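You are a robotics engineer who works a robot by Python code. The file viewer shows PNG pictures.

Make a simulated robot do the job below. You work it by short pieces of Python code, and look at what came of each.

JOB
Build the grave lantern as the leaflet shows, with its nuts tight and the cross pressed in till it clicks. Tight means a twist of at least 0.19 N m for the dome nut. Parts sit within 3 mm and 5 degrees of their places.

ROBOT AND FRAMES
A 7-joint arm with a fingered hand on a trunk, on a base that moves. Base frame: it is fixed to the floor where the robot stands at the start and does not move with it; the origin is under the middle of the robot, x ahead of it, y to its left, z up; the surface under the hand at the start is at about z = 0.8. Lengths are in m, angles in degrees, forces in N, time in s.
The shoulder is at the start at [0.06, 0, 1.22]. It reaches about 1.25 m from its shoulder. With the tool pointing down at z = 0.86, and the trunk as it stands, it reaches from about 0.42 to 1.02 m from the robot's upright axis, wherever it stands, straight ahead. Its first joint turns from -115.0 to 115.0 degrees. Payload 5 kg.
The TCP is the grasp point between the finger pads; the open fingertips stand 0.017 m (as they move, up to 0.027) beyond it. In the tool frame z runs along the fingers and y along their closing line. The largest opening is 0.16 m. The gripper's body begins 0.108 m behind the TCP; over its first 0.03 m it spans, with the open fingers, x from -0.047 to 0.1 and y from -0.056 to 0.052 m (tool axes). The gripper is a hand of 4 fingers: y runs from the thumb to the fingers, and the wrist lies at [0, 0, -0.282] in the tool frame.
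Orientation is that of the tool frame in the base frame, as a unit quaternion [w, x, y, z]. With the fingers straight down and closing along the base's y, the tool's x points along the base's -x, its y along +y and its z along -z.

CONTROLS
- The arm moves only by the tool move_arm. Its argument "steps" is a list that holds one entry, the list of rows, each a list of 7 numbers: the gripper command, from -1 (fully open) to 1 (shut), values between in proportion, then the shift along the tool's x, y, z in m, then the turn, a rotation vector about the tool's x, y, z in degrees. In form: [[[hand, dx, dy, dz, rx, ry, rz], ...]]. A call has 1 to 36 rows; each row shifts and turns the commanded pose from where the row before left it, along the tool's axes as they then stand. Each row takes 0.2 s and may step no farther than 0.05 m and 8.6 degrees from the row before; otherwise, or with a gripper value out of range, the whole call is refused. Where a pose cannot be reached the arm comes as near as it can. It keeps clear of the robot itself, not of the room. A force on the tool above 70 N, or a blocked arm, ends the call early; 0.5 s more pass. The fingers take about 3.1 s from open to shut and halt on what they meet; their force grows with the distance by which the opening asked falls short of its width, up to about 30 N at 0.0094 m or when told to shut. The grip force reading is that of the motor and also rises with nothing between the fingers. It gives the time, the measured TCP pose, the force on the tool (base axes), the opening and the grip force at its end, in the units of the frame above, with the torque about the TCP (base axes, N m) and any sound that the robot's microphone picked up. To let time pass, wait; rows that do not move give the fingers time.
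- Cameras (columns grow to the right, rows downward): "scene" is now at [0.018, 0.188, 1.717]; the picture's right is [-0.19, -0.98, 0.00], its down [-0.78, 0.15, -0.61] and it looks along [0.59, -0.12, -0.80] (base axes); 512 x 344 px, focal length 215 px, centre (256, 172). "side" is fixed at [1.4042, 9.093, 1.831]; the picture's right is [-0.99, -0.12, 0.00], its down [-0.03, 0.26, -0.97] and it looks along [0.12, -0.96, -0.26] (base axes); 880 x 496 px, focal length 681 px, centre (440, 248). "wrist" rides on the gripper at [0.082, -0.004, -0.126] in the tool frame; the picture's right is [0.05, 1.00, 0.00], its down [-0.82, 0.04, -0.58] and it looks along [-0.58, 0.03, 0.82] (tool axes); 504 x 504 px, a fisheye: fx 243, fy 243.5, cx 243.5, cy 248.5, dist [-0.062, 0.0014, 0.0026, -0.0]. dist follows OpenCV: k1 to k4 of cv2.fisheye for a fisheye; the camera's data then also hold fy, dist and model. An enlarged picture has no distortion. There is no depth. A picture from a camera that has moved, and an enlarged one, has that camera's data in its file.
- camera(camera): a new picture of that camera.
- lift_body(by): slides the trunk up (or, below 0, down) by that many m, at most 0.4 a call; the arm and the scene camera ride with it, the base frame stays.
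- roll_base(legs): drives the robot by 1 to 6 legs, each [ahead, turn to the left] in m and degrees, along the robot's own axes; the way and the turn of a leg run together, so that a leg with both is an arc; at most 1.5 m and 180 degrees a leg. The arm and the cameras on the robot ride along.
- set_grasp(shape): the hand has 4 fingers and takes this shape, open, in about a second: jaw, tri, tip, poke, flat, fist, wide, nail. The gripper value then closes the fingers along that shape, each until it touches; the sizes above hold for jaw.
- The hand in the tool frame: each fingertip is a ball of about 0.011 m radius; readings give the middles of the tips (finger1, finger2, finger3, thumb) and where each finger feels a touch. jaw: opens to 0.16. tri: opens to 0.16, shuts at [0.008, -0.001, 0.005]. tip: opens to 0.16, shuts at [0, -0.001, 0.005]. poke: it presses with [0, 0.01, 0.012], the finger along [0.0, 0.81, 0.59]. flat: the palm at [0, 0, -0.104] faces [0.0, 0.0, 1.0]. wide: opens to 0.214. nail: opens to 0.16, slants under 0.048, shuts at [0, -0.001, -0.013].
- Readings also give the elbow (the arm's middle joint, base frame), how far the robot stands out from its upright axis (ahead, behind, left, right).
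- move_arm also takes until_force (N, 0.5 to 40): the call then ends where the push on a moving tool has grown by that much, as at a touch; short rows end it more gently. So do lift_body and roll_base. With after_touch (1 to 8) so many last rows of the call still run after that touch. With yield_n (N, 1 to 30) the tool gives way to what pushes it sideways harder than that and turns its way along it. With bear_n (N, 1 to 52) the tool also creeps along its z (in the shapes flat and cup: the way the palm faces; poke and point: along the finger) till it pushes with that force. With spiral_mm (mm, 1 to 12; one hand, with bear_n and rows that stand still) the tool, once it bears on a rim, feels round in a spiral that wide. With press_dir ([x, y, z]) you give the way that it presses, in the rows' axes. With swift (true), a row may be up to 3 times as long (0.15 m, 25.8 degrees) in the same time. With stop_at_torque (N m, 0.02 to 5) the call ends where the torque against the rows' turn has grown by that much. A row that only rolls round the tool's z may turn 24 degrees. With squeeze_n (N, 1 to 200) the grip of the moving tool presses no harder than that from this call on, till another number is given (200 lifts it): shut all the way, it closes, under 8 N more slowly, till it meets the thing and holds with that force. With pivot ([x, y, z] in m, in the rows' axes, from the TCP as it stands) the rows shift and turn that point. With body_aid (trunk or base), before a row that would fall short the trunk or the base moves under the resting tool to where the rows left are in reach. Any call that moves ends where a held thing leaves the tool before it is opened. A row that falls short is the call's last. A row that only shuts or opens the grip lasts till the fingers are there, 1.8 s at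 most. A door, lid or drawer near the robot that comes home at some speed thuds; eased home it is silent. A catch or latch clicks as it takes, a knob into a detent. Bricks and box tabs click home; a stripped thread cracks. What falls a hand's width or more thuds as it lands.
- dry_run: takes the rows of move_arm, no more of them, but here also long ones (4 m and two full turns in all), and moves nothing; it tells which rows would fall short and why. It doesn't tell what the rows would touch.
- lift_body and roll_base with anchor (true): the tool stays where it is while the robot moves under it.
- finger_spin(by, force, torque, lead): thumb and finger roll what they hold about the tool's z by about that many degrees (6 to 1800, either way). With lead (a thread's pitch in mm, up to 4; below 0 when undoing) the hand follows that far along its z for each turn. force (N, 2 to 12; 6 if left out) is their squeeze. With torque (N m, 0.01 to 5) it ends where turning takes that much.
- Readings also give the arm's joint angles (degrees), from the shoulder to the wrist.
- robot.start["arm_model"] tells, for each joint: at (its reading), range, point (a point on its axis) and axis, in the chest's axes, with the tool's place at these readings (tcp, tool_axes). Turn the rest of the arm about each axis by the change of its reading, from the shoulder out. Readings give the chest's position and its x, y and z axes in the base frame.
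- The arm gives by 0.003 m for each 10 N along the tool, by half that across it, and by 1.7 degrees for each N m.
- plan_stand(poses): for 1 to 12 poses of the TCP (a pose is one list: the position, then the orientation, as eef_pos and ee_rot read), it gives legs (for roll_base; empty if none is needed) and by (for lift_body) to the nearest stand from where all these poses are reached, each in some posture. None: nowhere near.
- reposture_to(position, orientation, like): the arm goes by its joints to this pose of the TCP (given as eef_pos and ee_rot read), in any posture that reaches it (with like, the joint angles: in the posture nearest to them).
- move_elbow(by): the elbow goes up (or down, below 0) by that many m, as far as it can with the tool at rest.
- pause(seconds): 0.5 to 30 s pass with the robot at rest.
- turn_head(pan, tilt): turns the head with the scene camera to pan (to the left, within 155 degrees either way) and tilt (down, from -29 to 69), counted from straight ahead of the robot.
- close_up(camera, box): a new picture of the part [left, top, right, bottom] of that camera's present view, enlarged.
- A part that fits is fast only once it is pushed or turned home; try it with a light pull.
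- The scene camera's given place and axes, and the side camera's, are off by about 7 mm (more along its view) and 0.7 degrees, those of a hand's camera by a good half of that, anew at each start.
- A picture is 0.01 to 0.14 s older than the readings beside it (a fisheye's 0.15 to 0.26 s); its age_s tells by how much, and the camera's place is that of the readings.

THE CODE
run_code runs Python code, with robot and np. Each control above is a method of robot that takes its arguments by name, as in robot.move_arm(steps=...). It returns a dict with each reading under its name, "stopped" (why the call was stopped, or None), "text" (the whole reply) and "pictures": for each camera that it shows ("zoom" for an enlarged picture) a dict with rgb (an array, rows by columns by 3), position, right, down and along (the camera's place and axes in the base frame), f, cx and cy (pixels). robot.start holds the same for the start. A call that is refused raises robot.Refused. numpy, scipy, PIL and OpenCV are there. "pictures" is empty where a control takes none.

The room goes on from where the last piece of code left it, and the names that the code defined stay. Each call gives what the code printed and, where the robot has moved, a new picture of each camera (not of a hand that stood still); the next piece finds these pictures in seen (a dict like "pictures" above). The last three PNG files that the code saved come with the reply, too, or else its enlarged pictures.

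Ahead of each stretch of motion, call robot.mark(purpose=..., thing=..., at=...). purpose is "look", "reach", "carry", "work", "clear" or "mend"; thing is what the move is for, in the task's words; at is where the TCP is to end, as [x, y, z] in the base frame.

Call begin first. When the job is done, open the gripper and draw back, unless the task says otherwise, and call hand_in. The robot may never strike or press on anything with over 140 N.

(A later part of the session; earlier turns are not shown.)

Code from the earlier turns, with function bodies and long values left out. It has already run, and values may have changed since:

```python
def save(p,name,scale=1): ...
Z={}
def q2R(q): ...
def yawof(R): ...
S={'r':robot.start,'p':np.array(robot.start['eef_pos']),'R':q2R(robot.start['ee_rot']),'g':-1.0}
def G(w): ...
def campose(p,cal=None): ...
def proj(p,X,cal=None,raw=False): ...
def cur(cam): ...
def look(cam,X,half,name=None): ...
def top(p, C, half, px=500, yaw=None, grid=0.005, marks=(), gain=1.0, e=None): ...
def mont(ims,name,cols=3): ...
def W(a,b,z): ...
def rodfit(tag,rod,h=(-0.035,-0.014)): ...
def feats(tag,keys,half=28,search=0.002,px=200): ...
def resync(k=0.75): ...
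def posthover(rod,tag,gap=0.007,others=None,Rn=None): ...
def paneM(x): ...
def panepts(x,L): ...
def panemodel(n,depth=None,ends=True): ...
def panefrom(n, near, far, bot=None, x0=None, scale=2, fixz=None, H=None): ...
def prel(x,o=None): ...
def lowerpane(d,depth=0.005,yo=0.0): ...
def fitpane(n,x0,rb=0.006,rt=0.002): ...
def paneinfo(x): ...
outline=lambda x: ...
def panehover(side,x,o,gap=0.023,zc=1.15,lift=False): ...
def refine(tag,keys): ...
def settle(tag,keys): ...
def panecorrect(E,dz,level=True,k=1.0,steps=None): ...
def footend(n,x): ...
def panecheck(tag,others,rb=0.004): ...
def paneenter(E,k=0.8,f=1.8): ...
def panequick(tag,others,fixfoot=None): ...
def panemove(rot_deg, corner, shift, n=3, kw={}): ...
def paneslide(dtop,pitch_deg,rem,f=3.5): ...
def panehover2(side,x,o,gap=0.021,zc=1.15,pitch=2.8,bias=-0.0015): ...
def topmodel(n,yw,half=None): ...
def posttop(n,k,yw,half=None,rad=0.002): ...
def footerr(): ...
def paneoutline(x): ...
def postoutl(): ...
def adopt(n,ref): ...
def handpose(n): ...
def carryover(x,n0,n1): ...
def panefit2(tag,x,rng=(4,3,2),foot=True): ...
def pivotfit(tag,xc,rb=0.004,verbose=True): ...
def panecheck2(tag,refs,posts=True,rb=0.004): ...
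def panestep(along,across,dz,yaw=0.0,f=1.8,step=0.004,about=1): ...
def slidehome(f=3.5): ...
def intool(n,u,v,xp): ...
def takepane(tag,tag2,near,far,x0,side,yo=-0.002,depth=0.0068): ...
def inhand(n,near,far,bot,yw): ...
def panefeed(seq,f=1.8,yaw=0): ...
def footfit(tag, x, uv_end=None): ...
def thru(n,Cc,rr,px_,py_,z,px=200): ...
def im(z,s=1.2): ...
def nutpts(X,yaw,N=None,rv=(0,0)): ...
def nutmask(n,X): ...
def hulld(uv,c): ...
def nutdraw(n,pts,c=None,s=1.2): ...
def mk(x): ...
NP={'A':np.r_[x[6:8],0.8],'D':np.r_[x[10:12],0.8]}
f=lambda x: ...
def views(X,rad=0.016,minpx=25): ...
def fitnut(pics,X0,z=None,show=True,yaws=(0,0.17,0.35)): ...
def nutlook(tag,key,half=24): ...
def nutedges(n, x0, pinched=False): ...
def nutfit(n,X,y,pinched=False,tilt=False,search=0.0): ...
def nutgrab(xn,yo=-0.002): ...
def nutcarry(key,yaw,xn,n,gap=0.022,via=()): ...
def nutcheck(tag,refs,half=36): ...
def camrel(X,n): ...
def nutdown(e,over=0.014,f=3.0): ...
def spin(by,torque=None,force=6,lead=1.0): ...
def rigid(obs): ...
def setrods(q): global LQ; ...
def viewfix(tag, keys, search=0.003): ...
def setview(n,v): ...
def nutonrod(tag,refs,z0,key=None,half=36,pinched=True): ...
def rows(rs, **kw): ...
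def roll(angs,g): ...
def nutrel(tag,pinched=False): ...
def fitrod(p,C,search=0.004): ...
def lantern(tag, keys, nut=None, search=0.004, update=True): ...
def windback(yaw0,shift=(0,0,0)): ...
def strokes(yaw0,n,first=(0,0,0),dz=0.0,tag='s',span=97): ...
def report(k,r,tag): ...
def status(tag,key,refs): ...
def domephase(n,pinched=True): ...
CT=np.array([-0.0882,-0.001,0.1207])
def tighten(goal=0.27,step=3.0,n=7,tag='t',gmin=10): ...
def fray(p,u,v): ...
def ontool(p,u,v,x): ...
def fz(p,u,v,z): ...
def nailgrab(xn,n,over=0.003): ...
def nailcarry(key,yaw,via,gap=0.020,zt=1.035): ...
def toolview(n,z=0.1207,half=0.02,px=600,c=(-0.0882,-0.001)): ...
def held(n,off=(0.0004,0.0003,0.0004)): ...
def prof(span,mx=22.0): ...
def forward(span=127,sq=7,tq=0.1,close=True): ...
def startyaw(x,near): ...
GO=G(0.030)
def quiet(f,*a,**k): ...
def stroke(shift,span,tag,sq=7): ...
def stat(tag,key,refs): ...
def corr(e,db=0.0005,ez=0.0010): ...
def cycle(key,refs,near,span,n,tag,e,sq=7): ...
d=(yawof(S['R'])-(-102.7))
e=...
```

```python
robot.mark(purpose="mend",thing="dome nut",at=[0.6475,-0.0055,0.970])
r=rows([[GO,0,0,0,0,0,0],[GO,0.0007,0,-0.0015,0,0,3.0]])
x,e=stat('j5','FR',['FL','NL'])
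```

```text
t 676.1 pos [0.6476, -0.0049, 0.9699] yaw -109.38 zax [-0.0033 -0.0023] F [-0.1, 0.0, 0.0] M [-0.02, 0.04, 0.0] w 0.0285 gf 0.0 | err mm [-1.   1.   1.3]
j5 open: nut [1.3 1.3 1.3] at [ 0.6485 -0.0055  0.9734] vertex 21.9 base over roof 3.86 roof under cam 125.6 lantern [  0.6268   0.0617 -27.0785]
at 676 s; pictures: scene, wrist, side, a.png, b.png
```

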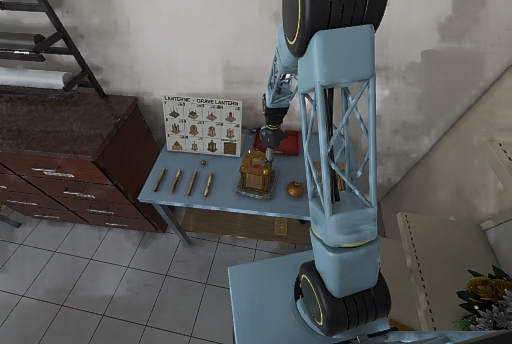

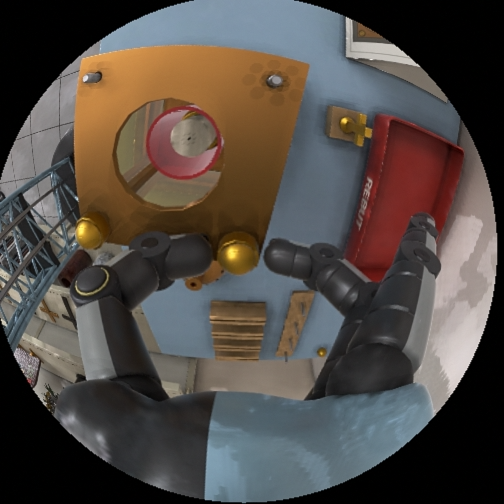

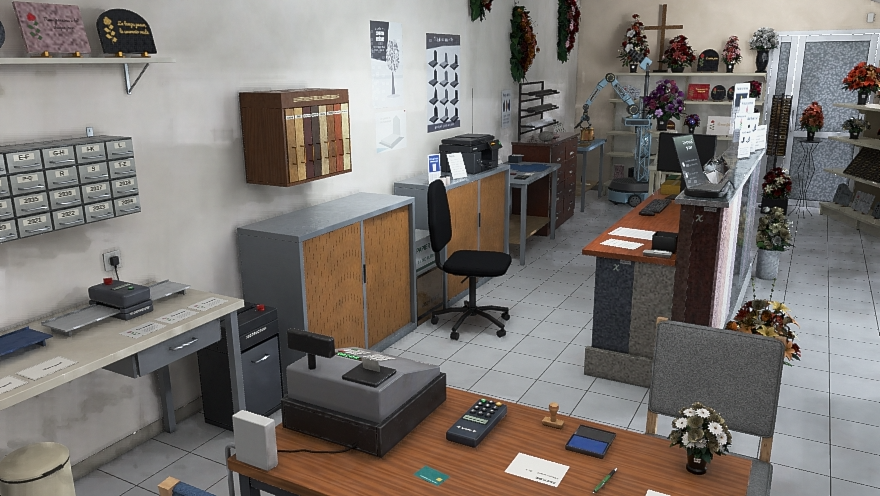

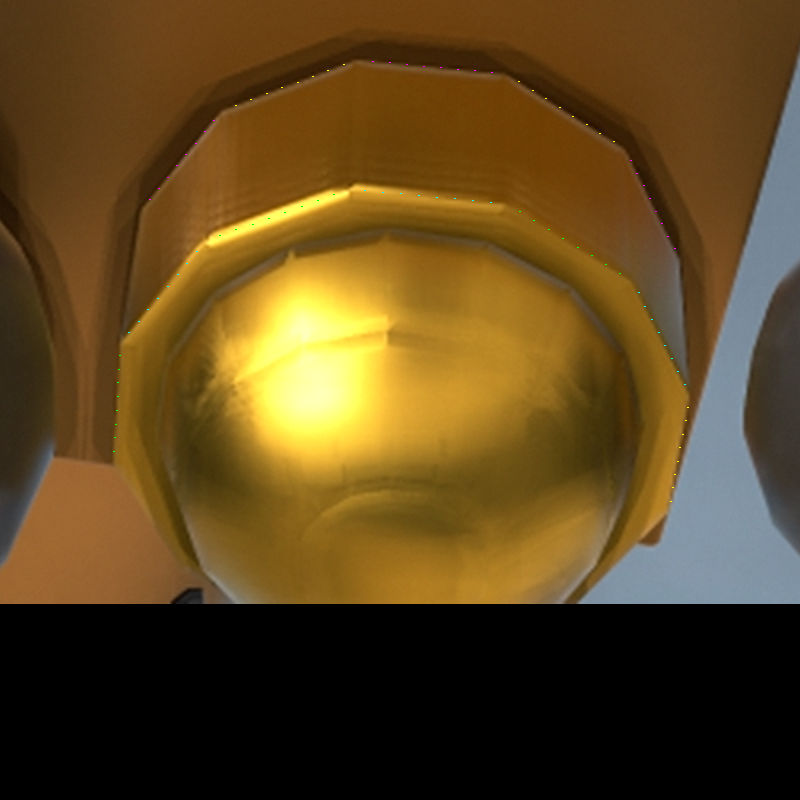

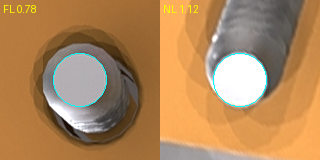

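```python
robot.mark(purpose="work",thing="dome nut",at=[0.6475,-0.0055,0.970])
r=rows([[GO,0.0009,0.0009,-0.0004,0,0,3.7],[1,0,0,0,0,0,0],[1,0,0,0,0,0,0]],squeeze_n=20)
x,e=report(0,r,'j6')
if r['gripper_force']>8 and np.linalg.norm(r['contact_force'])<6:
    r=rows(roll([3,5,6,6,6,6,6,6,6,6,6,6,6,6,6,6,5],1.0),stop_at_torque=0.08); x,e=report(0,r,'j7')
```

```text
t 677.5 pos [0.6487, -0.0039, 0.9686] yaw -113.00 zax [-0.0028  0.0006] F [-0.4, 0.4, 0.0] M [-0.01, 0.0, 0.06] w 0.0184 gf 10.4 | err mm [-1.1  1.4 -0.4]
   >> mean force: [1.49, -0.39, -0.04]
   >> touch: [-, [-0.001, 0.0103, -0.012], -, [0.0007, -0.0142, -0.015]]
0 t 677.5 yaw -113.0 F [-0.4, 0.4, 0.0] Mz 0.06 w 0.0184 gf 10.4 nut [-1.3 -0.5  0.8] vertex 22.5  | [None, [-0.001, 0.0103, -0.012], None, [0.0007, -0.0142, -0.015]]
t 680.1 pos [0.6549, -0.0047, 0.97] yaw -162.28 zax [ 0.0023 -0.0017] F [4.2, -0.4, -0.1] M [0.02, 0.03, 0.1] w 0.0154 gf 19.7 | err mm [5.1 0.6 1. ]
   >> touch: [-, [-0.0036, 0.0096, -0.0123], -, [-0.0027, -0.0118, -0.0133]]
   >> stopped in row 10: the torque grew by the amount asked; the commanded pose is now the measured one
0 t 680.1 yaw -162.3 F [4.2, -0.4, -0.1] Mz 0.1 w 0.0154 gf 19.7 nut [-2.2  0.2  5.4] vertex 26.0 stopped in row 10: the torque grew by the amount asked; the commanded  | [None, [-0.0036, 0.0096, -0.0123], None, [-0.0027, -0.0118, -0.0133]]
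at 680 s; pictures: scene, wrist, side, a.png
```

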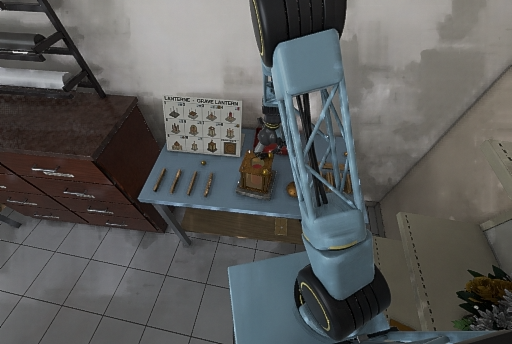

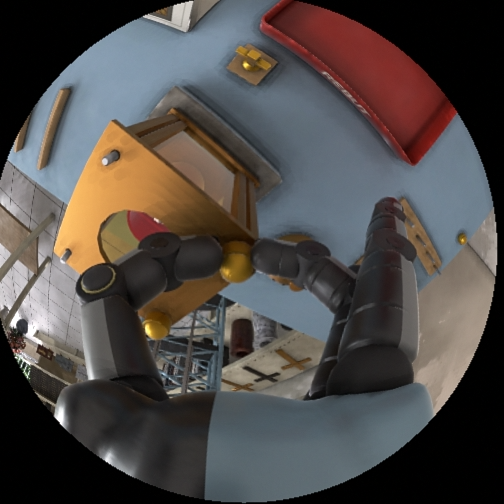

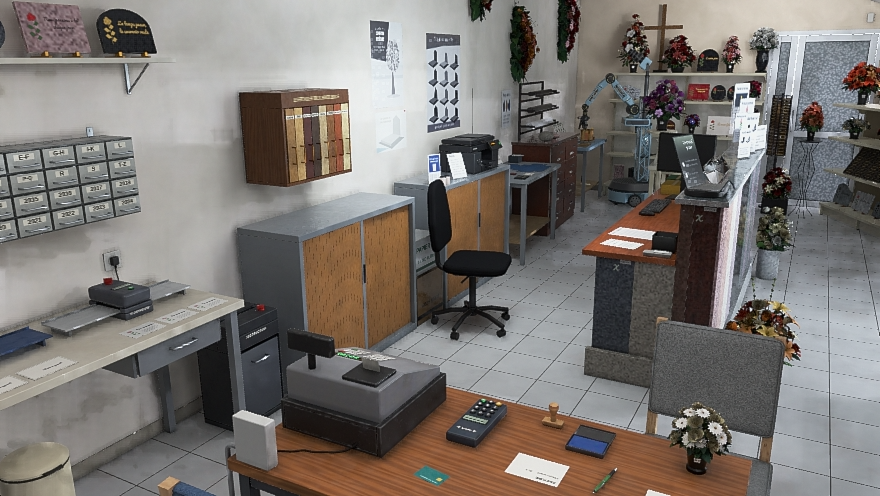

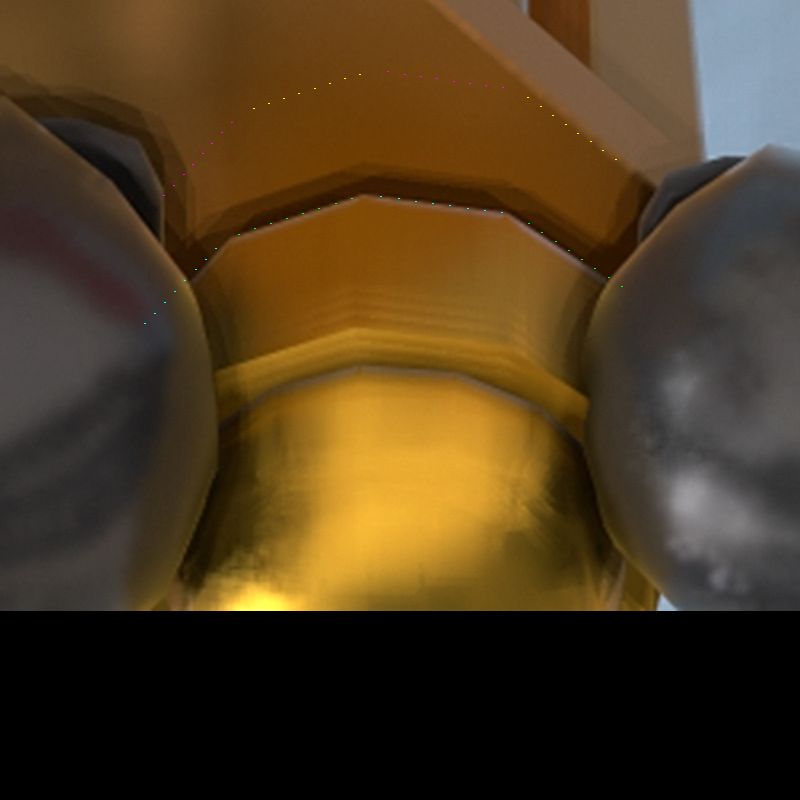

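```python
robot.mark(purpose="mend",thing="dome nut",at=[0.6478,-0.0055,0.970])
S['p']=np.array(S['r']['eef_pos'])
r=rows([[G(0.032),0,0,0,0,0,0],[G(0.032),-0.003,0,-0.0003,0,0,0],[G(0.032),-0.003,0,0,0,0,0]])
x,e=stat('j8','FR',['FL','NL'])
```

```text
t 683.2 pos [0.6472, -0.0049, 0.9706] yaw -162.39 zax [0.002  0.0003] F [-0.1, 0.5, 0.1] M [0.0, 0.0, -0.02] w 0.0324 gf 0.1 | err mm [-2.   1.6  0.3]
j8 open: nut [0.3 0.5 2.2] at [ 0.6468 -0.0058  0.9741] vertex 26.2 base over roof 4.07 roof under cam 127.2 lantern [  0.6235   0.061  -25.7933]
at 683 s; pictures: scene, wrist, side, a.png, b.png
```

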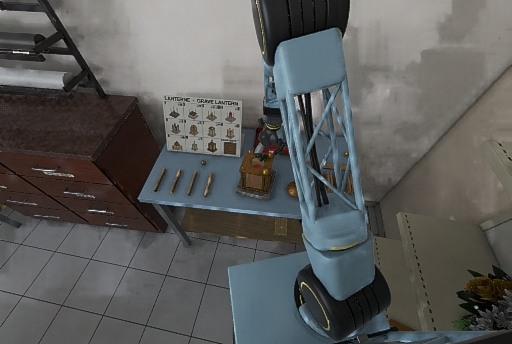

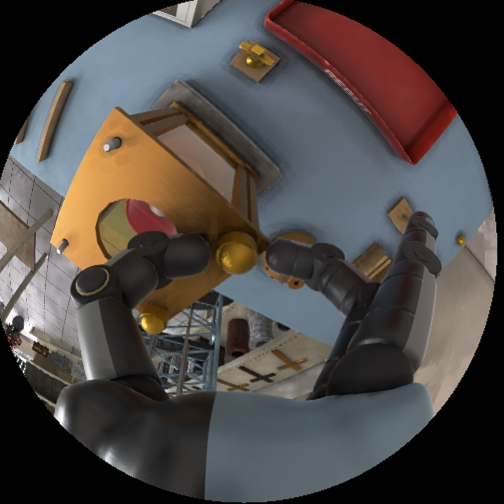

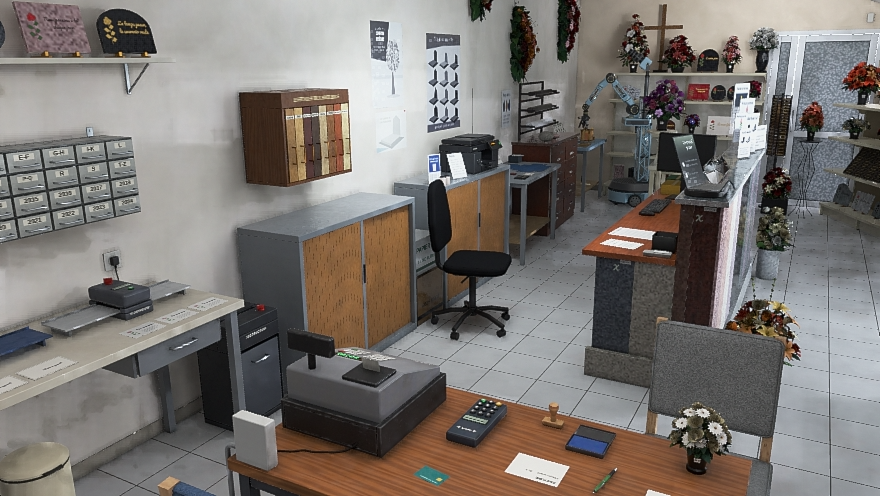

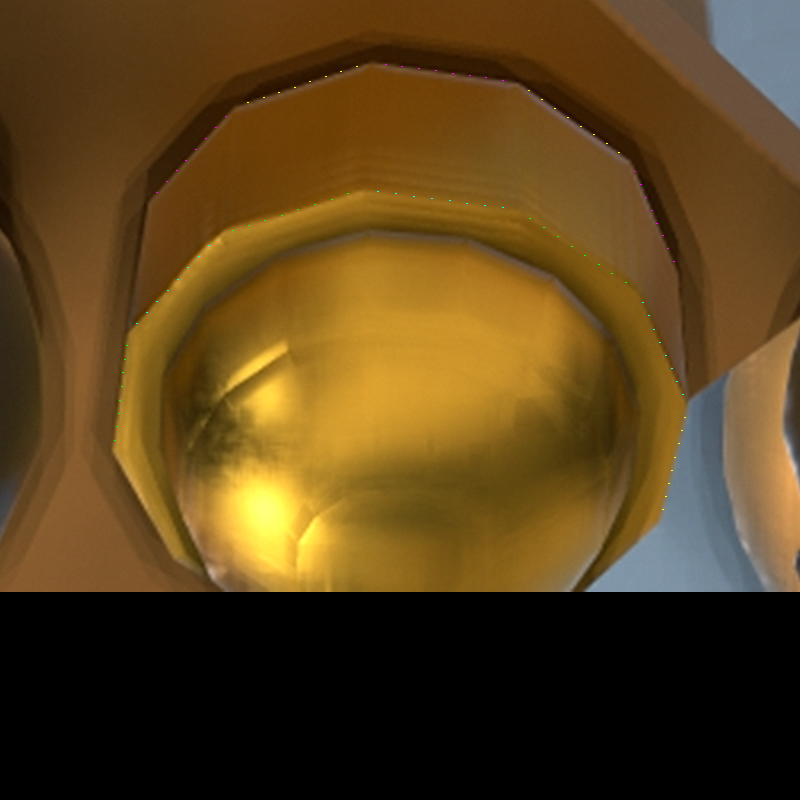

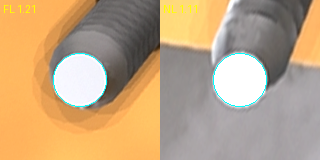

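```python
robot.mark(purpose="work",thing="dome nut",at=[0.6472,-0.0055,0.969])
r=rows([[G(0.032),0.0002,0.0003,0.0014,0,0,6.4]])
x,e=stat('j9','FR',['FL','NL'])
if np.abs(e[:2]).max()<0.0012 and 0.0009<e[2]<0.0018:
    r=rows([[1,0,0,0,0,0,0]]*4,squeeze_n=200); x,e=report(0,r,'k0')
```

```text
t 683.9 pos [0.6484, -0.0065, 0.9694] yaw -168.75 zax [ 0.0022 -0.0018] F [0.6, 0.1, 0.6] M [-0.01, 0.0, 0.03] w 0.0323 gf 0.0 | err mm [-1.1  0.3  0.5]
j9 open: nut [ 0.7 -0.5  1.3] at [ 0.6477 -0.0062  0.9738] vertex 25.8 base over roof 3.67 roof under cam 125.8 lantern [  0.6246   0.0607 -25.9519]
t 685.9 pos [0.6475, -0.0071, 0.9698] yaw -168.86 zax [ 0.0024 -0.0038] F [-0.3, 0.8, 0.9] M [-0.04, -0.02, -0.05] w 0.0167 gf 30.2 | err mm [-2.  -0.3  0.9]
   >> mean force: [-0.07, -0.36, -0.2]
   >> touch: [-, [0.001, 0.0109, -0.0129], -, [-0.0012, -0.0126, -0.0152]]
0 t 685.9 yaw -168.9 F [-0.3, 0.8, 0.9] Mz -0.05 w 0.0167 gf 30.2 nut [ 0.8 -0.7  0.9] vertex 26.4  | [None, [0.001, 0.0109, -0.0129], None, [-0.0012, -0.0126, -0.0152]]
at 686 s; pictures: scene, wrist, side, b.png, a.png
```

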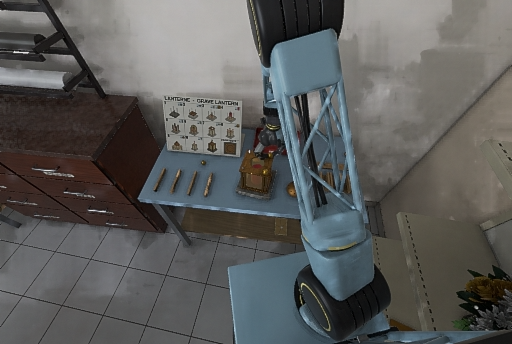

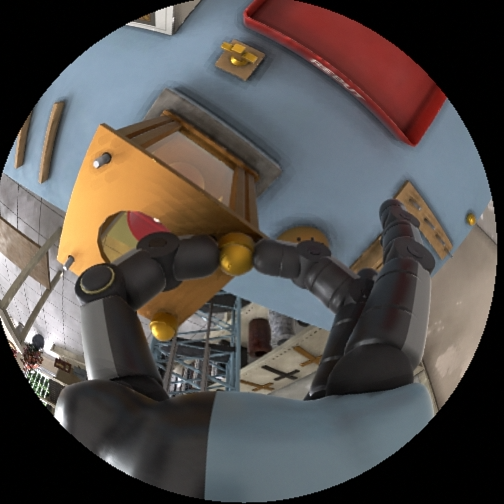

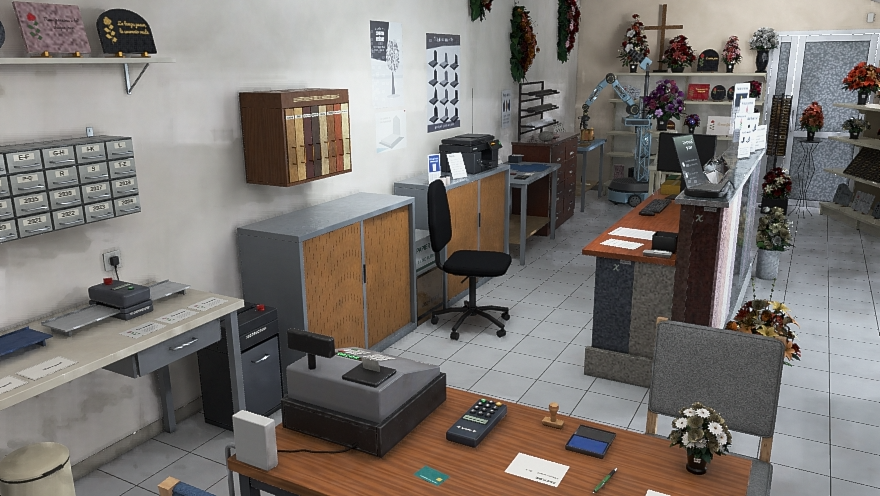

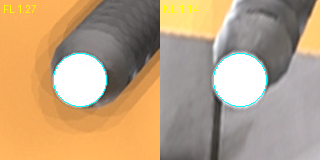

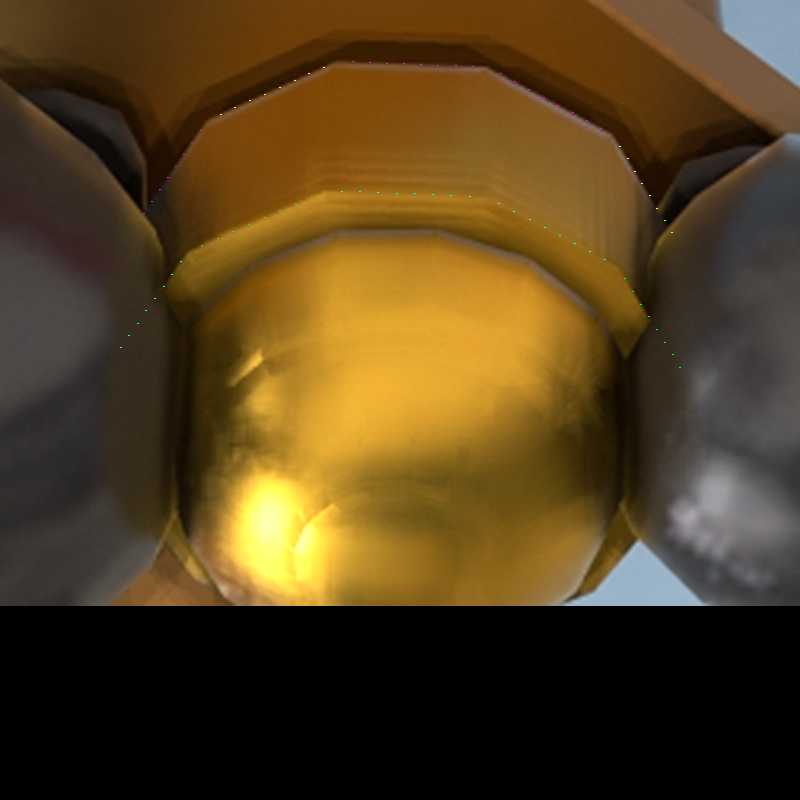

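```python
r=tighten(goal=0.27,step=2.5,n=7,tag='k1')
```

```text
0 t 686.6 yaw -171.2 F [0.4, -0.8, -0.4] Mz 0.03 w 0.0166 gf 30.4 nut [ 0.3 -0.5  0.5] vertex 26.1  | [None, [0.0008, 0.0111, -0.0133], None, [-0.0016, -0.0127, -0.0149]]
1 t 687.3 yaw -173.7 F [-0.4, -1.0, 0.3] Mz 0.09 w 0.0169 gf 29.8 nut [ 0.6 -0.2  0.3] vertex 25.2  | [None, [-0.0002, 0.0111, -0.0118], None, [-0.0001, -0.0134, -0.0148]]
2 t 688.0 yaw -176.3 F [0.4, 1.6, 0.6] Mz 0.14 w 0.0168 gf 30.7 nut [0.8 0.  0.2] vertex 25.1  | [None, [0.0001, 0.0097, -0.0133], None, [-0.0004, -0.0128, -0.0142]]
3 t 688.7 yaw -178.6 F [0.7, -0.8, -0.1] Mz 0.18 w 0.0168 gf 29.6 nut [ 0.6 -0.5  0.9] vertex 25.1  | [None, [0.0007, 0.0097, -0.0131], None, [0.0001, -0.0135, -0.0149]]
4 t 689.5 yaw 179.2 F [0.5, -2.3, 0.2] Mz 0.19 w 0.0168 gf 29.8 nut [ 0.7 -0.4 -0.7] vertex 23.8  | [None, [0.0004, 0.0113, -0.0132], None, [0.0001, -0.0134, -0.0148]]
5 t 690.1 yaw 176.4 F [1.7, -1.6, 0.0] Mz 0.15 w 0.0168 gf 30.2 nut [ 0.4 -0.1 -0.2] vertex 21.8  | [None, [0.0006, 0.0103, -0.0135], None, [0.0012, -0.0127, -0.0148]]
6 t 690.9 yaw 173.8 F [0.0, -3.7, -0.4] Mz 0.18 w 0.0168 gf 30.0 nut [ 1.2  0.5 -0.2] vertex 20.6  | [None, [-0.0004, 0.0115, -0.0127], None, [0.0007, -0.0129, -0.0147]]
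at 691 s; pictures: scene, wrist, side, a.png
```

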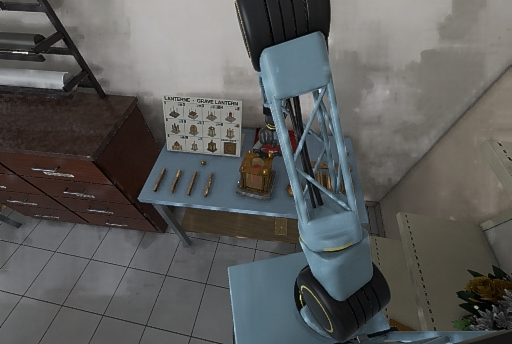

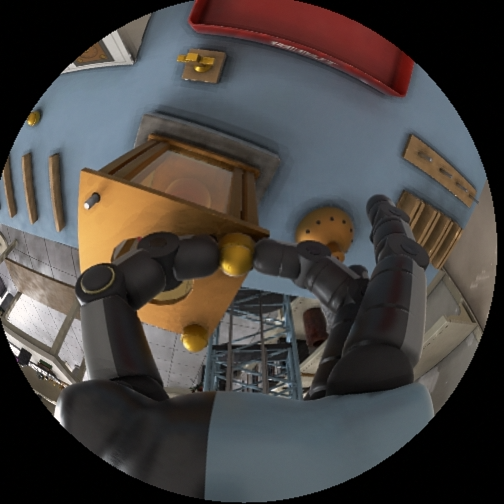

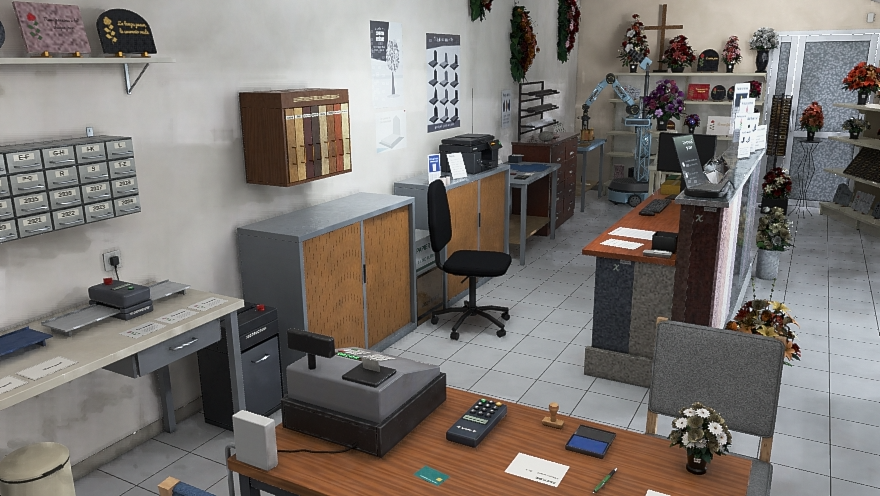

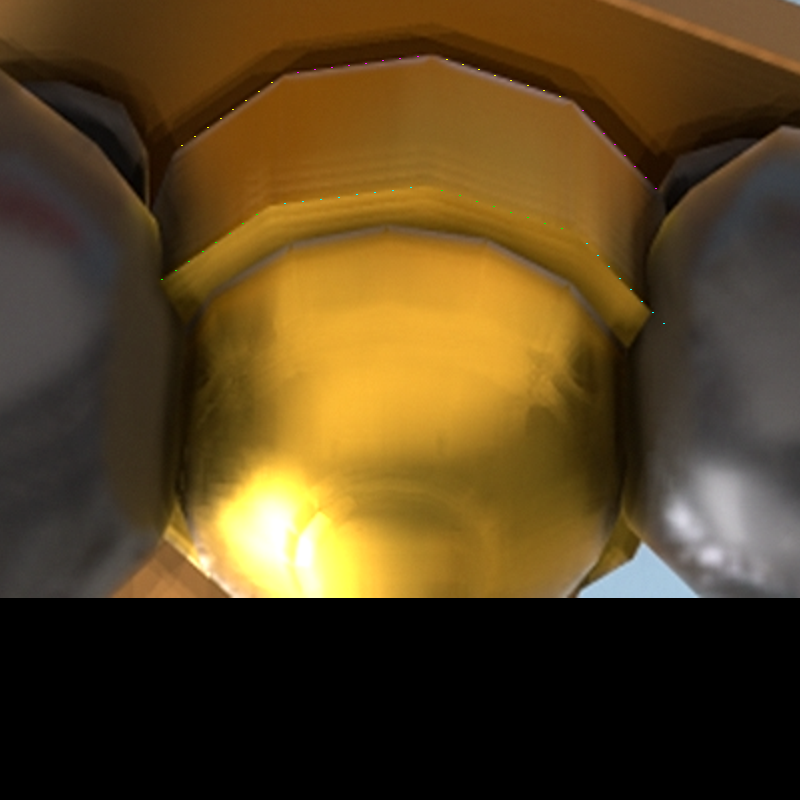

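```python
q=lantern('k2',['FL','NL'],search=0.005,update=False)
r=tighten(goal=0.27,step=2.5,n=3,tag='k3')
q=lantern('k4',['FL','NL'],search=0.005,update=False)
```

```text
lantern from ['FL'] centre [0.6247 0.0613] yaw -25.89 dz 0.2 mm worst 0.4
0 t 691.5 yaw 171.7 F [-0.2, -1.7, 0.2] Mz 0.2 w 0.0168 gf 29.5 nut [0.7 0.  0.2] vertex 19.1  | [None, [-0.001, 0.0111, -0.0132], None, [0.0017, -0.0131, -0.0152]]
1 t 692.2 yaw 169.0 F [-0.4, -0.5, -0.4] Mz 0.22 w 0.0168 gf 29.8 nut [ 0.8 -0.1  0.1] vertex 16.5  | [None, [-0.0013, 0.0114, -0.0127], None, [0.0007, -0.0132, -0.0148]]
2 t 692.8 yaw 166.6 F [-1.3, -0.3, -0.1] Mz 0.26 w 0.0167 gf 29.8 nut [ 1.  -0.2  0.4] vertex 14.1  | [None, [-0.0008, 0.0111, -0.0129], None, [0.0013, -0.0129, -0.015]]
lantern from ['FL'] centre [0.627  0.0604] yaw -26.09 dz -0.2 mm worst 1.2
at 693 s; pictures: scene, wrist, side, a.png, b.png
```

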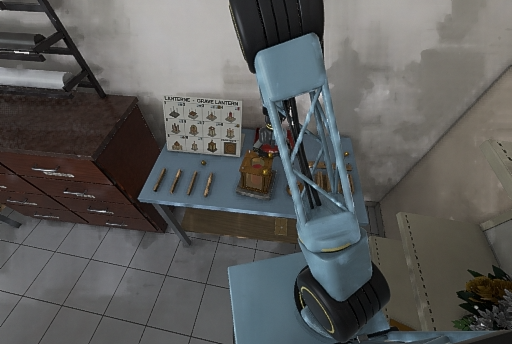

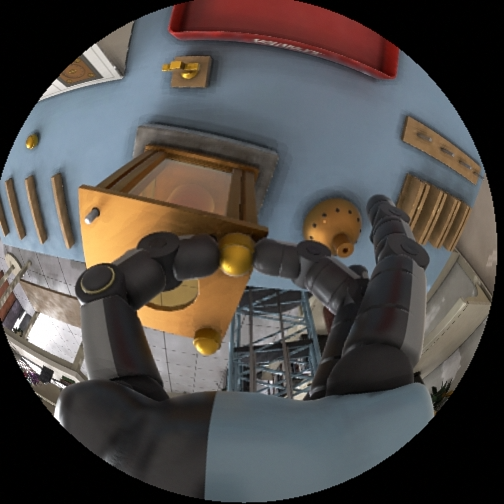

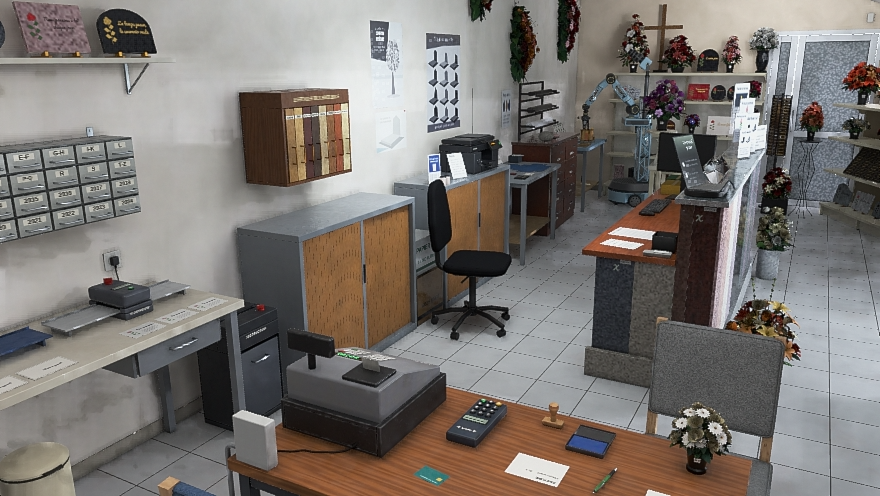

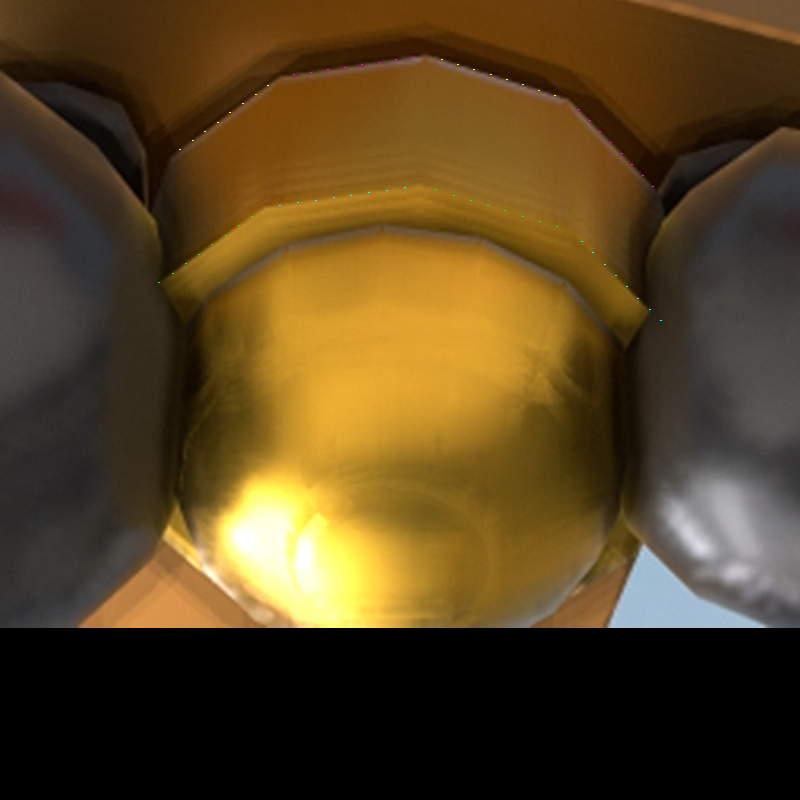

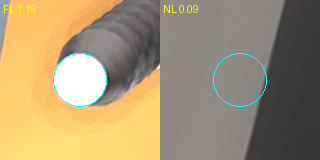

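```python
r=tighten(goal=0.25,step=2.5,n=2,tag='k5')
i=top(cur('scene'),W(0.2,-0.42,0.80),0.2,800,grid=0.05,gain=1.2); i.save('b.png')
look('wrist',NP['D']+[0,0,0.01],40,'D0') if np.hypot(*(proj(cur('wrist'),NP['D'])-[243.5,248.5]))<240 else None
```

```text
0 t 693.4 yaw 164.0 F [0.1, -1.3, 0.2] Mz 0.21 w 0.0167 gf 29.9 nut [ 0.7 -0.1  0.1] vertex 12.1  | [None, [-0.0011, 0.0111, -0.0129], None, [0.0005, -0.0134, -0.0153]]
1 t 694.0 yaw 161.7 F [0.2, -0.5, 0.0] Mz 0.26 w 0.017 gf 30.1 nut [ 1.   0.4 -0. ] vertex 10.0  | [None, [-0.0004, 0.0117, -0.0131], None, [0.0009, -0.013, -0.0151]]
at 694 s; pictures: scene, wrist, side, a.png, b.png
```

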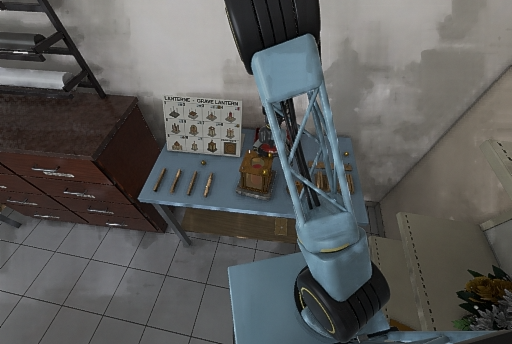

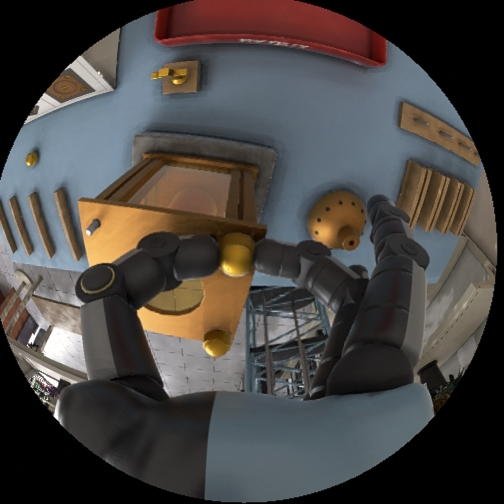

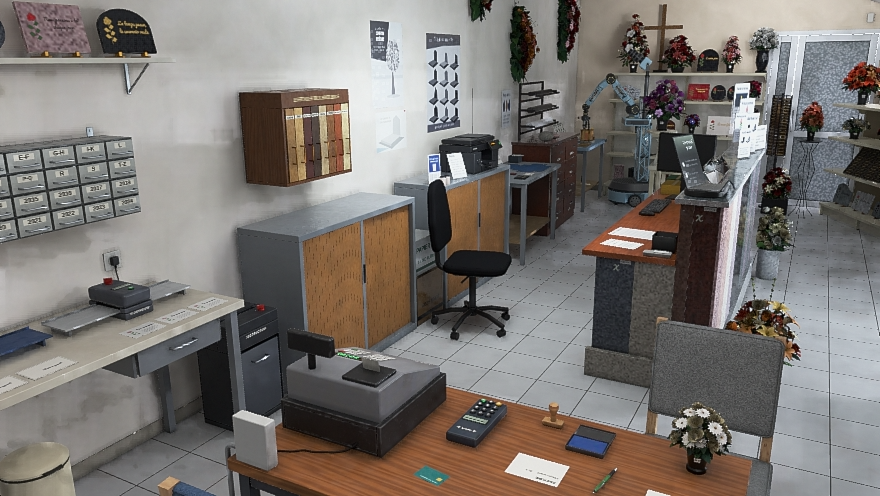

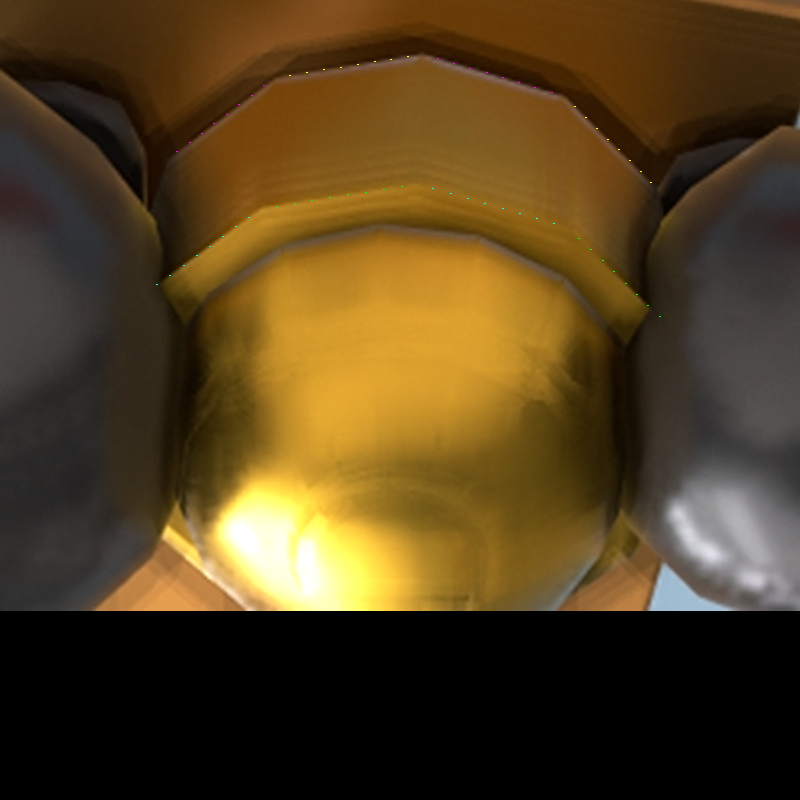

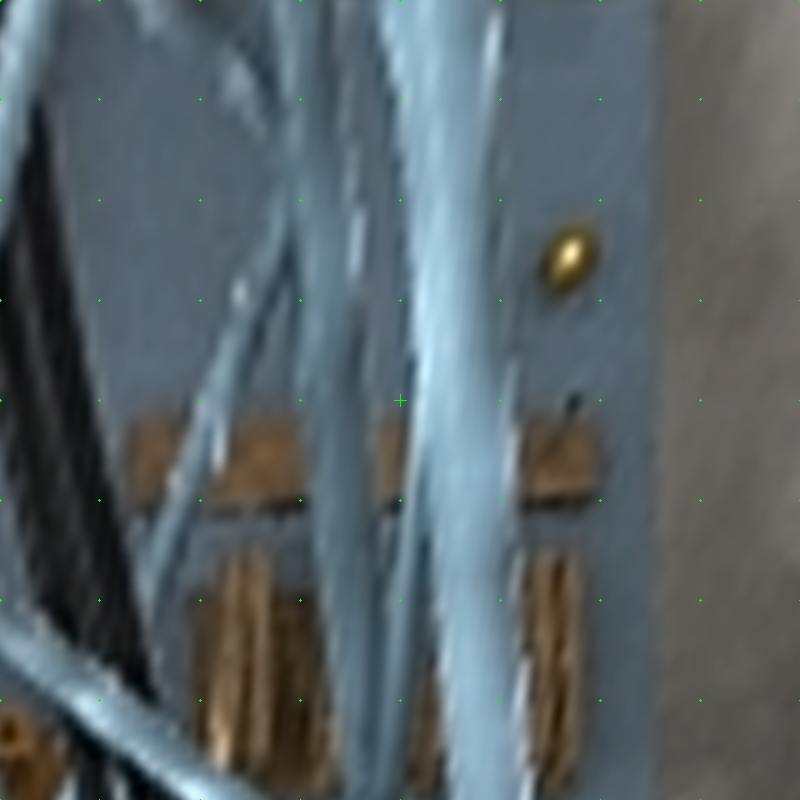

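```python
print(S['r']['fingertips'])
done=set()
for n,z in list(Z.items()):
    rd=z.get('rd')
    if rd and n.endswith('_n') and 505<rd['time_s']<562 and rd['time_s'] not in done:
        done.add(rd['time_s']); R=q2R(rd['ee_rot']); X=campose(z)[0]+R.apply(np.r_[CT[:2],0.1207 if rd['shape']=='nail' else 0.1418])
        try: x,i=quiet(nutfit,n,X,0.0,pinched=rd['gripper_force']>1,search=0.004)
        except Exception as ex: print(n,ex); continue
        print(n,rd['time_s'],rd['shape'],'yaw %.1f'%yawof(R),'F',rd['contact_force'],'Mz',rd['moment'][2],'w',rd['width'],'gf',rd['gripper_force'],'e',np.round((camrel(x[:3],n)-CT)*1000,1),'vertex %.1f'%(np.degrees(x[3])%30),rd.get('touch'))
mont([toolview(n,half=0.024) for n in['h0x0_n','h1x3_n','k0x0_n','k5x1_n']],'a.png',2)
```

```text
[[0.0294, 0.0939, 0.0053], [-0.0004, 0.0179, -0.0133], [-0.0308, 0.0938, 0.0043], [-0.0001, -0.022, -0.0159]]
v105x3_n 507.2 tip yaw 105.4 F [-3.5, -10.0, 5.5] Mz 0.11 w 0.0197 gf 7.8 e [-2.2  1.6 23.8] vertex 6.2 [None, [-0.0018, 0.0129, 0.0086], None, [-0.0031, -0.0111, 0.0091]]
v106x0_n 511.4 tip yaw -157.0 F [-4.1, -3.5, 0.9] Mz -0.2 w 0.0338 gf 0.1 e [ 2.3 -1.  20. ] vertex 7.4 None
v107x0_n 512.3 tip yaw -157.4 F [0.3, 1.0, 0.8] Mz -0.02 w 0.0335 gf 0.0 e [-1.   0.9 21.3] vertex 7.3 None
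v108x0_n 513.9 tip yaw -157.4 F [0.8, 2.7, 0.5] Mz 0.0 w 0.0199 gf 16.0 e [-1.   0.8 21.5] vertex 7.3 [None, [-0.0029, 0.0118, 0.006], None, [-0.0024, -0.013, 0.0046]]
v108x1_n 519.6 tip yaw 162.9 F [2.4, 0.2, 5.9] Mz 0.05 w 0.02 gf 5.9 e [-0.5  1.1 24.3] vertex 6.7 [None, [-0.0021, 0.0134, 0.0092], None, [-0.0009, -0.0122, 0.0089]]
v109x0_n 523.5 tip yaw 162.9 F [-0.5, 0.0, 0.5] Mz -0.03 w 0.0344 gf 0.0 e [-0.1  2.2 21.2] vertex 7.3 [None, None, None, [0.0044, -0.0332, 0.0196]]
v110x1_n 526.9 tip yaw 157.3 F [10.1, -5.2, 8.2] Mz 0.1 w 0.0164 gf 28.4 e [-5.2  0.8 24.7] vertex 9.1 [None, [-0.0045, 0.0104, 0.0121], None, [-0.0032, -0.0087, 0.0035]]
v111_n 534.3 nail yaw 170.9 F [-0.8, -0.2, -0.4] Mz -0.02 w 0.0361 gf 0.1 e [ 5.   3.1 -1.2] vertex 9.3 None
v112x0_n 537.9 nail yaw 175.3 F [0.7, 1.6, 0.9] Mz -0.03 w 0.0362 gf 0.0 e [ 0.  1. -0.] vertex 10.0 None
v113x0_n 538.9 nail yaw 175.2 F [-0.4, -0.1, -0.9] Mz 0.02 w 0.0299 gf 0.0 e [0.7 2.1 0.3] vertex 6.0 None
v114x0_n 541.2 nail yaw 175.3 F [-1.0, 3.8, 3.8] Mz -0.02 w 0.0267 gf 0.1 e [0.1 1.6 0.3] vertex 4.1 [None, [0.0059, 0.0207, -0.0008], None, None]
v115x0_n 544.5 nail yaw 175.3 F [-0.3, 0.7, 0.5] Mz -0.02 w 0.0344 gf 0.0 e [0.  0.3 1.2] vertex 10.3 None
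v115x1_n 546.4 nail yaw 175.3 F [0.1, 0.2, -0.3] Mz 0.01 w 0.0149 gf 8.9 e [ 0.1 -0.2  0.6] vertex 8.7 [None, [-0.0012, 0.0107, -0.012], None, [0.0015, -0.0129, -0.0143]]
v116x0_n 547.2 nail yaw 175.4 F [0.5, -1.4, -0.3] Mz 0.05 w 0.0132 gf 19.7 e [ 0.2 -0.3  0.1] vertex 8.4 [None, [-0.0018, 0.0101, -0.012], None, [0.0015, -0.013, -0.0148]]
v117x0_n 547.9 nail yaw 172.5 F [-1.0, -1.1, -0.2] Mz 0.21 w 0.0126 gf 19.9 e [-0.4 -0.   0.6] vertex 7.4 [None, [-0.0006, 0.0108, -0.0115], None, [0.0006, -0.0125, -0.0143]]
v117x1_n 548.6 nail yaw 169.8 F [-0.2, 0.1, -0.4] Mz 0.22 w 0.0125 gf 20.0 e [-0.4  0.6  0.8] vertex 6.9 [None, [-0.0007, 0.0112, -0.0117], None, [0.0014, -0.0128, -0.0135]]
v117x2_n 549.4 nail yaw 166.6 F [1.9, -0.6, -0.2] Mz 0.21 w 0.0125 gf 20.4 e [-0.3  0.5  0.4] vertex 7.6 [None, [-0.001, 0.0106, -0.0122], None, [0.0, -0.013, -0.0136]]
v117x3_n 550.0 nail yaw 163.8 F [3.7, -1.4, -0.5] Mz 0.1 w 0.0129 gf 19.9 e [-0.9  0.1  1.1] vertex 6.7 [None, [-0.0005, 0.0112, -0.0113], None, [-0.0025, -0.0131, -0.0139]]
v117x4_n 550.6 nail yaw 160.5 F [6.3, -3.7, 0.9] Mz 0.03 w 0.0124 gf 20.2 e [-2.7  0.3  1.2] vertex 6.8 [None, [-0.0023, 0.0117, -0.0118], None, [-0.0031, -0.0131, -0.0142]]
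v117x5_n 551.3 nail yaw 157.5 F [6.9, -5.5, -0.4] Mz 0.1 w 0.0123 gf 20.2 e [-3.   0.8  1.1] vertex 8.2 [None, [-0.0023, 0.0103, -0.0126], None, [-0.0033, -0.0116, -0.0142]]
v117x6_n 552.1 nail yaw 154.5 F [8.1, -6.9, 0.0] Mz 0.09 w 0.0119 gf 20.1 e [-4.  -0.5  1.2] vertex 7.6 [None, [-0.0018, 0.0102, -0.0121], None, [-0.0023, -0.0122, -0.0133]]
v118x0_n 556.6 nail yaw 175.6 F [-0.6, -0.2, 0.2] Mz 0.01 w 0.0365 gf 0.0 e [0.4 0.7 0.8] vertex 8.3 None
h0x0_n 558.5 nail yaw 175.6 F [-0.3, -1.4, 0.5] Mz 0.04 w 0.0123 gf 30.2 e [ 0.5 -0.3  0.1] vertex 6.0 [None, [-0.0003, 0.0105, -0.0132], None, [-0.001, -0.0131, -0.0151]]
h1x0_n 559.2 nail yaw 173.8 F [-1.2, -3.1, 0.7] Mz 0.12 w 0.0122 gf 29.5 e [ 0.4 -0.4  0.6] vertex 5.6 [None, [0.0002, 0.0097, -0.0129], None, [0.0011, -0.0127, -0.0155]]
h1x1_n 559.7 nail yaw 172.4 F [-1.1, -1.0, -1.1] Mz 0.17 w 0.0121 gf 30.2 e [ 0.1 -0.2  0.7] vertex 5.1 [None, [-0.001, 0.0101, -0.0128], None, [0.0005, -0.0131, -0.0159]]
h1x2_n 560.4 nail yaw 170.4 F [-1.3, -1.0, 1.1] Mz 0.23 w 0.0122 gf 30.1 e [ 0.7 -0.1  0.5] vertex 5.6 [None, [-0.001, 0.0094, -0.0132], None, [0.0003, -0.0131, -0.0151]]
h1x3_n 561.3 nail yaw 168.3 F [-1.9, -0.8, -0.5] Mz 0.3 w 0.0121 gf 29.9 e [ 0.5 -0.1  0.1] vertex 4.9 [None, [-0.0006, 0.0107, -0.0124], None, [0.0009, -0.0126, -0.0144]]
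at 694 s; pictures: a.png
```

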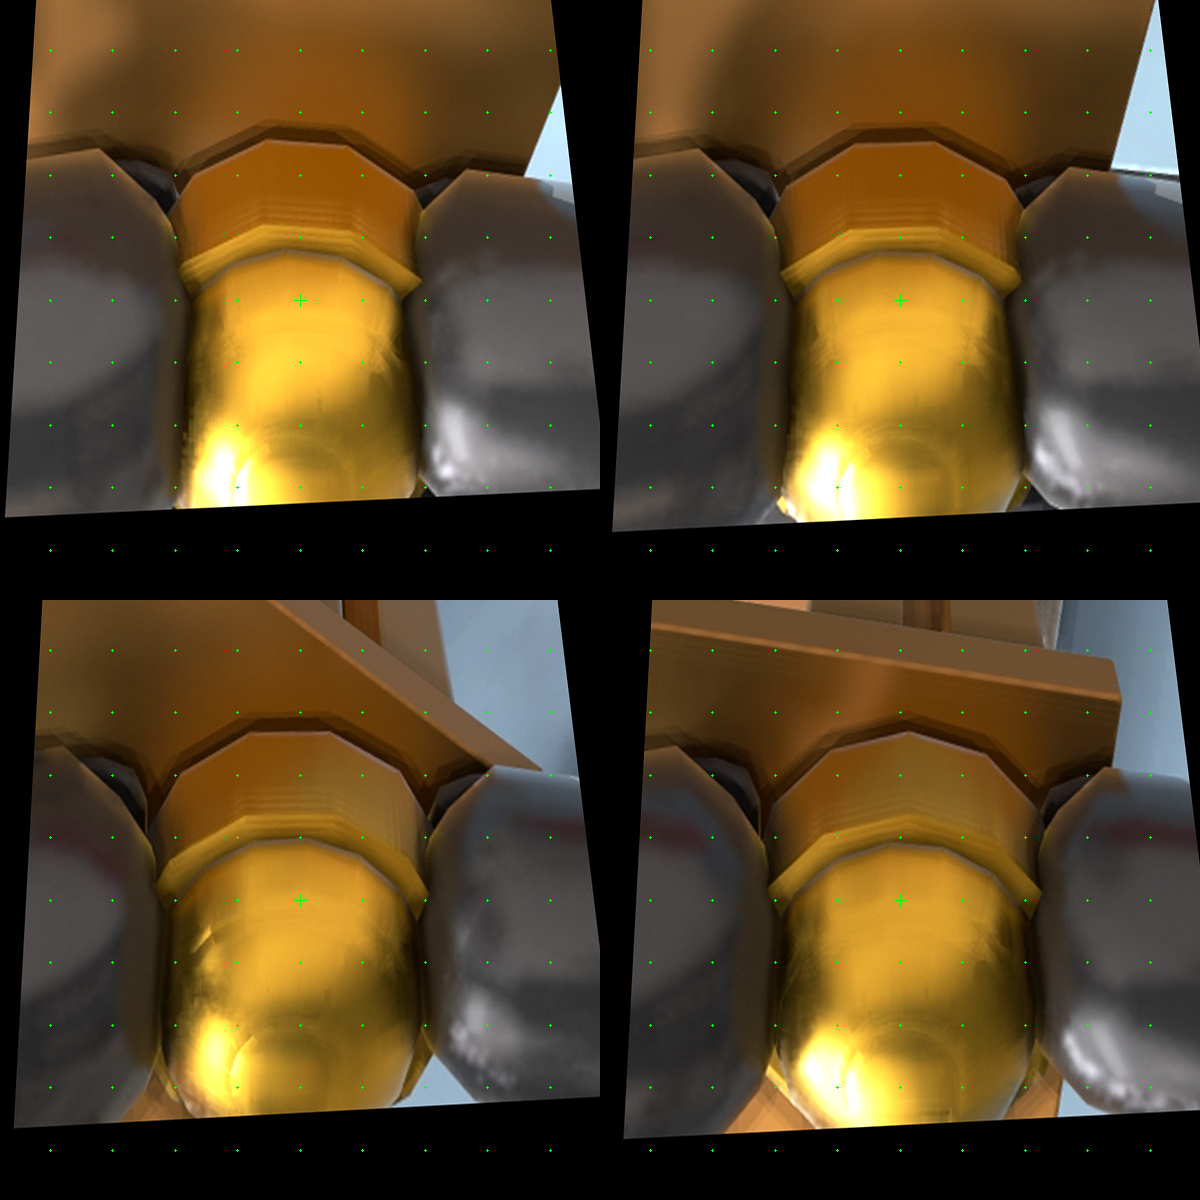

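```python
r=rows(roll([1.5,1.5,1.5,1.5,0,0,0],1.0)); x,e=report(0,r,'k6')
print([l for l in r['text'].split('\n') if 'mean' in l or 'moment' in l])
# surroundings of nut D from the stored close view and the leaflet's edge
p=cur('scene')
z=look('scene',W(0.2,0.2,0.92),30,'lf'); save(z,'b.png',1.5)
```

```text
t 695.4 pos [0.6472, -0.0072, 0.9696] yaw 155.63 zax [ 0.0059 -0.0013] F [-0.5, -0.6, 1.3] M [-0.07, 0.02, 0.27] w 0.017 gf 29.6 | err mm [-2.3 -0.4  0.7]
   >> mean force: [-0.21, -0.46, 0.36]
   >> touch: [-, [-0.0011, 0.011, -0.0136], -, [0.0006, -0.0129, -0.0152]]
0 t 695.4 yaw 155.6 F [-0.5, -0.6, 1.3] Mz 0.27 w 0.017 gf 29.6 nut [0.5 0.  0.4] vertex 5.6  | [None, [-0.0011, 0.011, -0.0136], None, [0.0006, -0.0129, -0.0152]]
['mean force: [-0.21, -0.46, 0.36]', 'moment: [-0.07, 0.02, 0.27]']
at 695 s; pictures: scene, wrist, side, a.png, b.png
```

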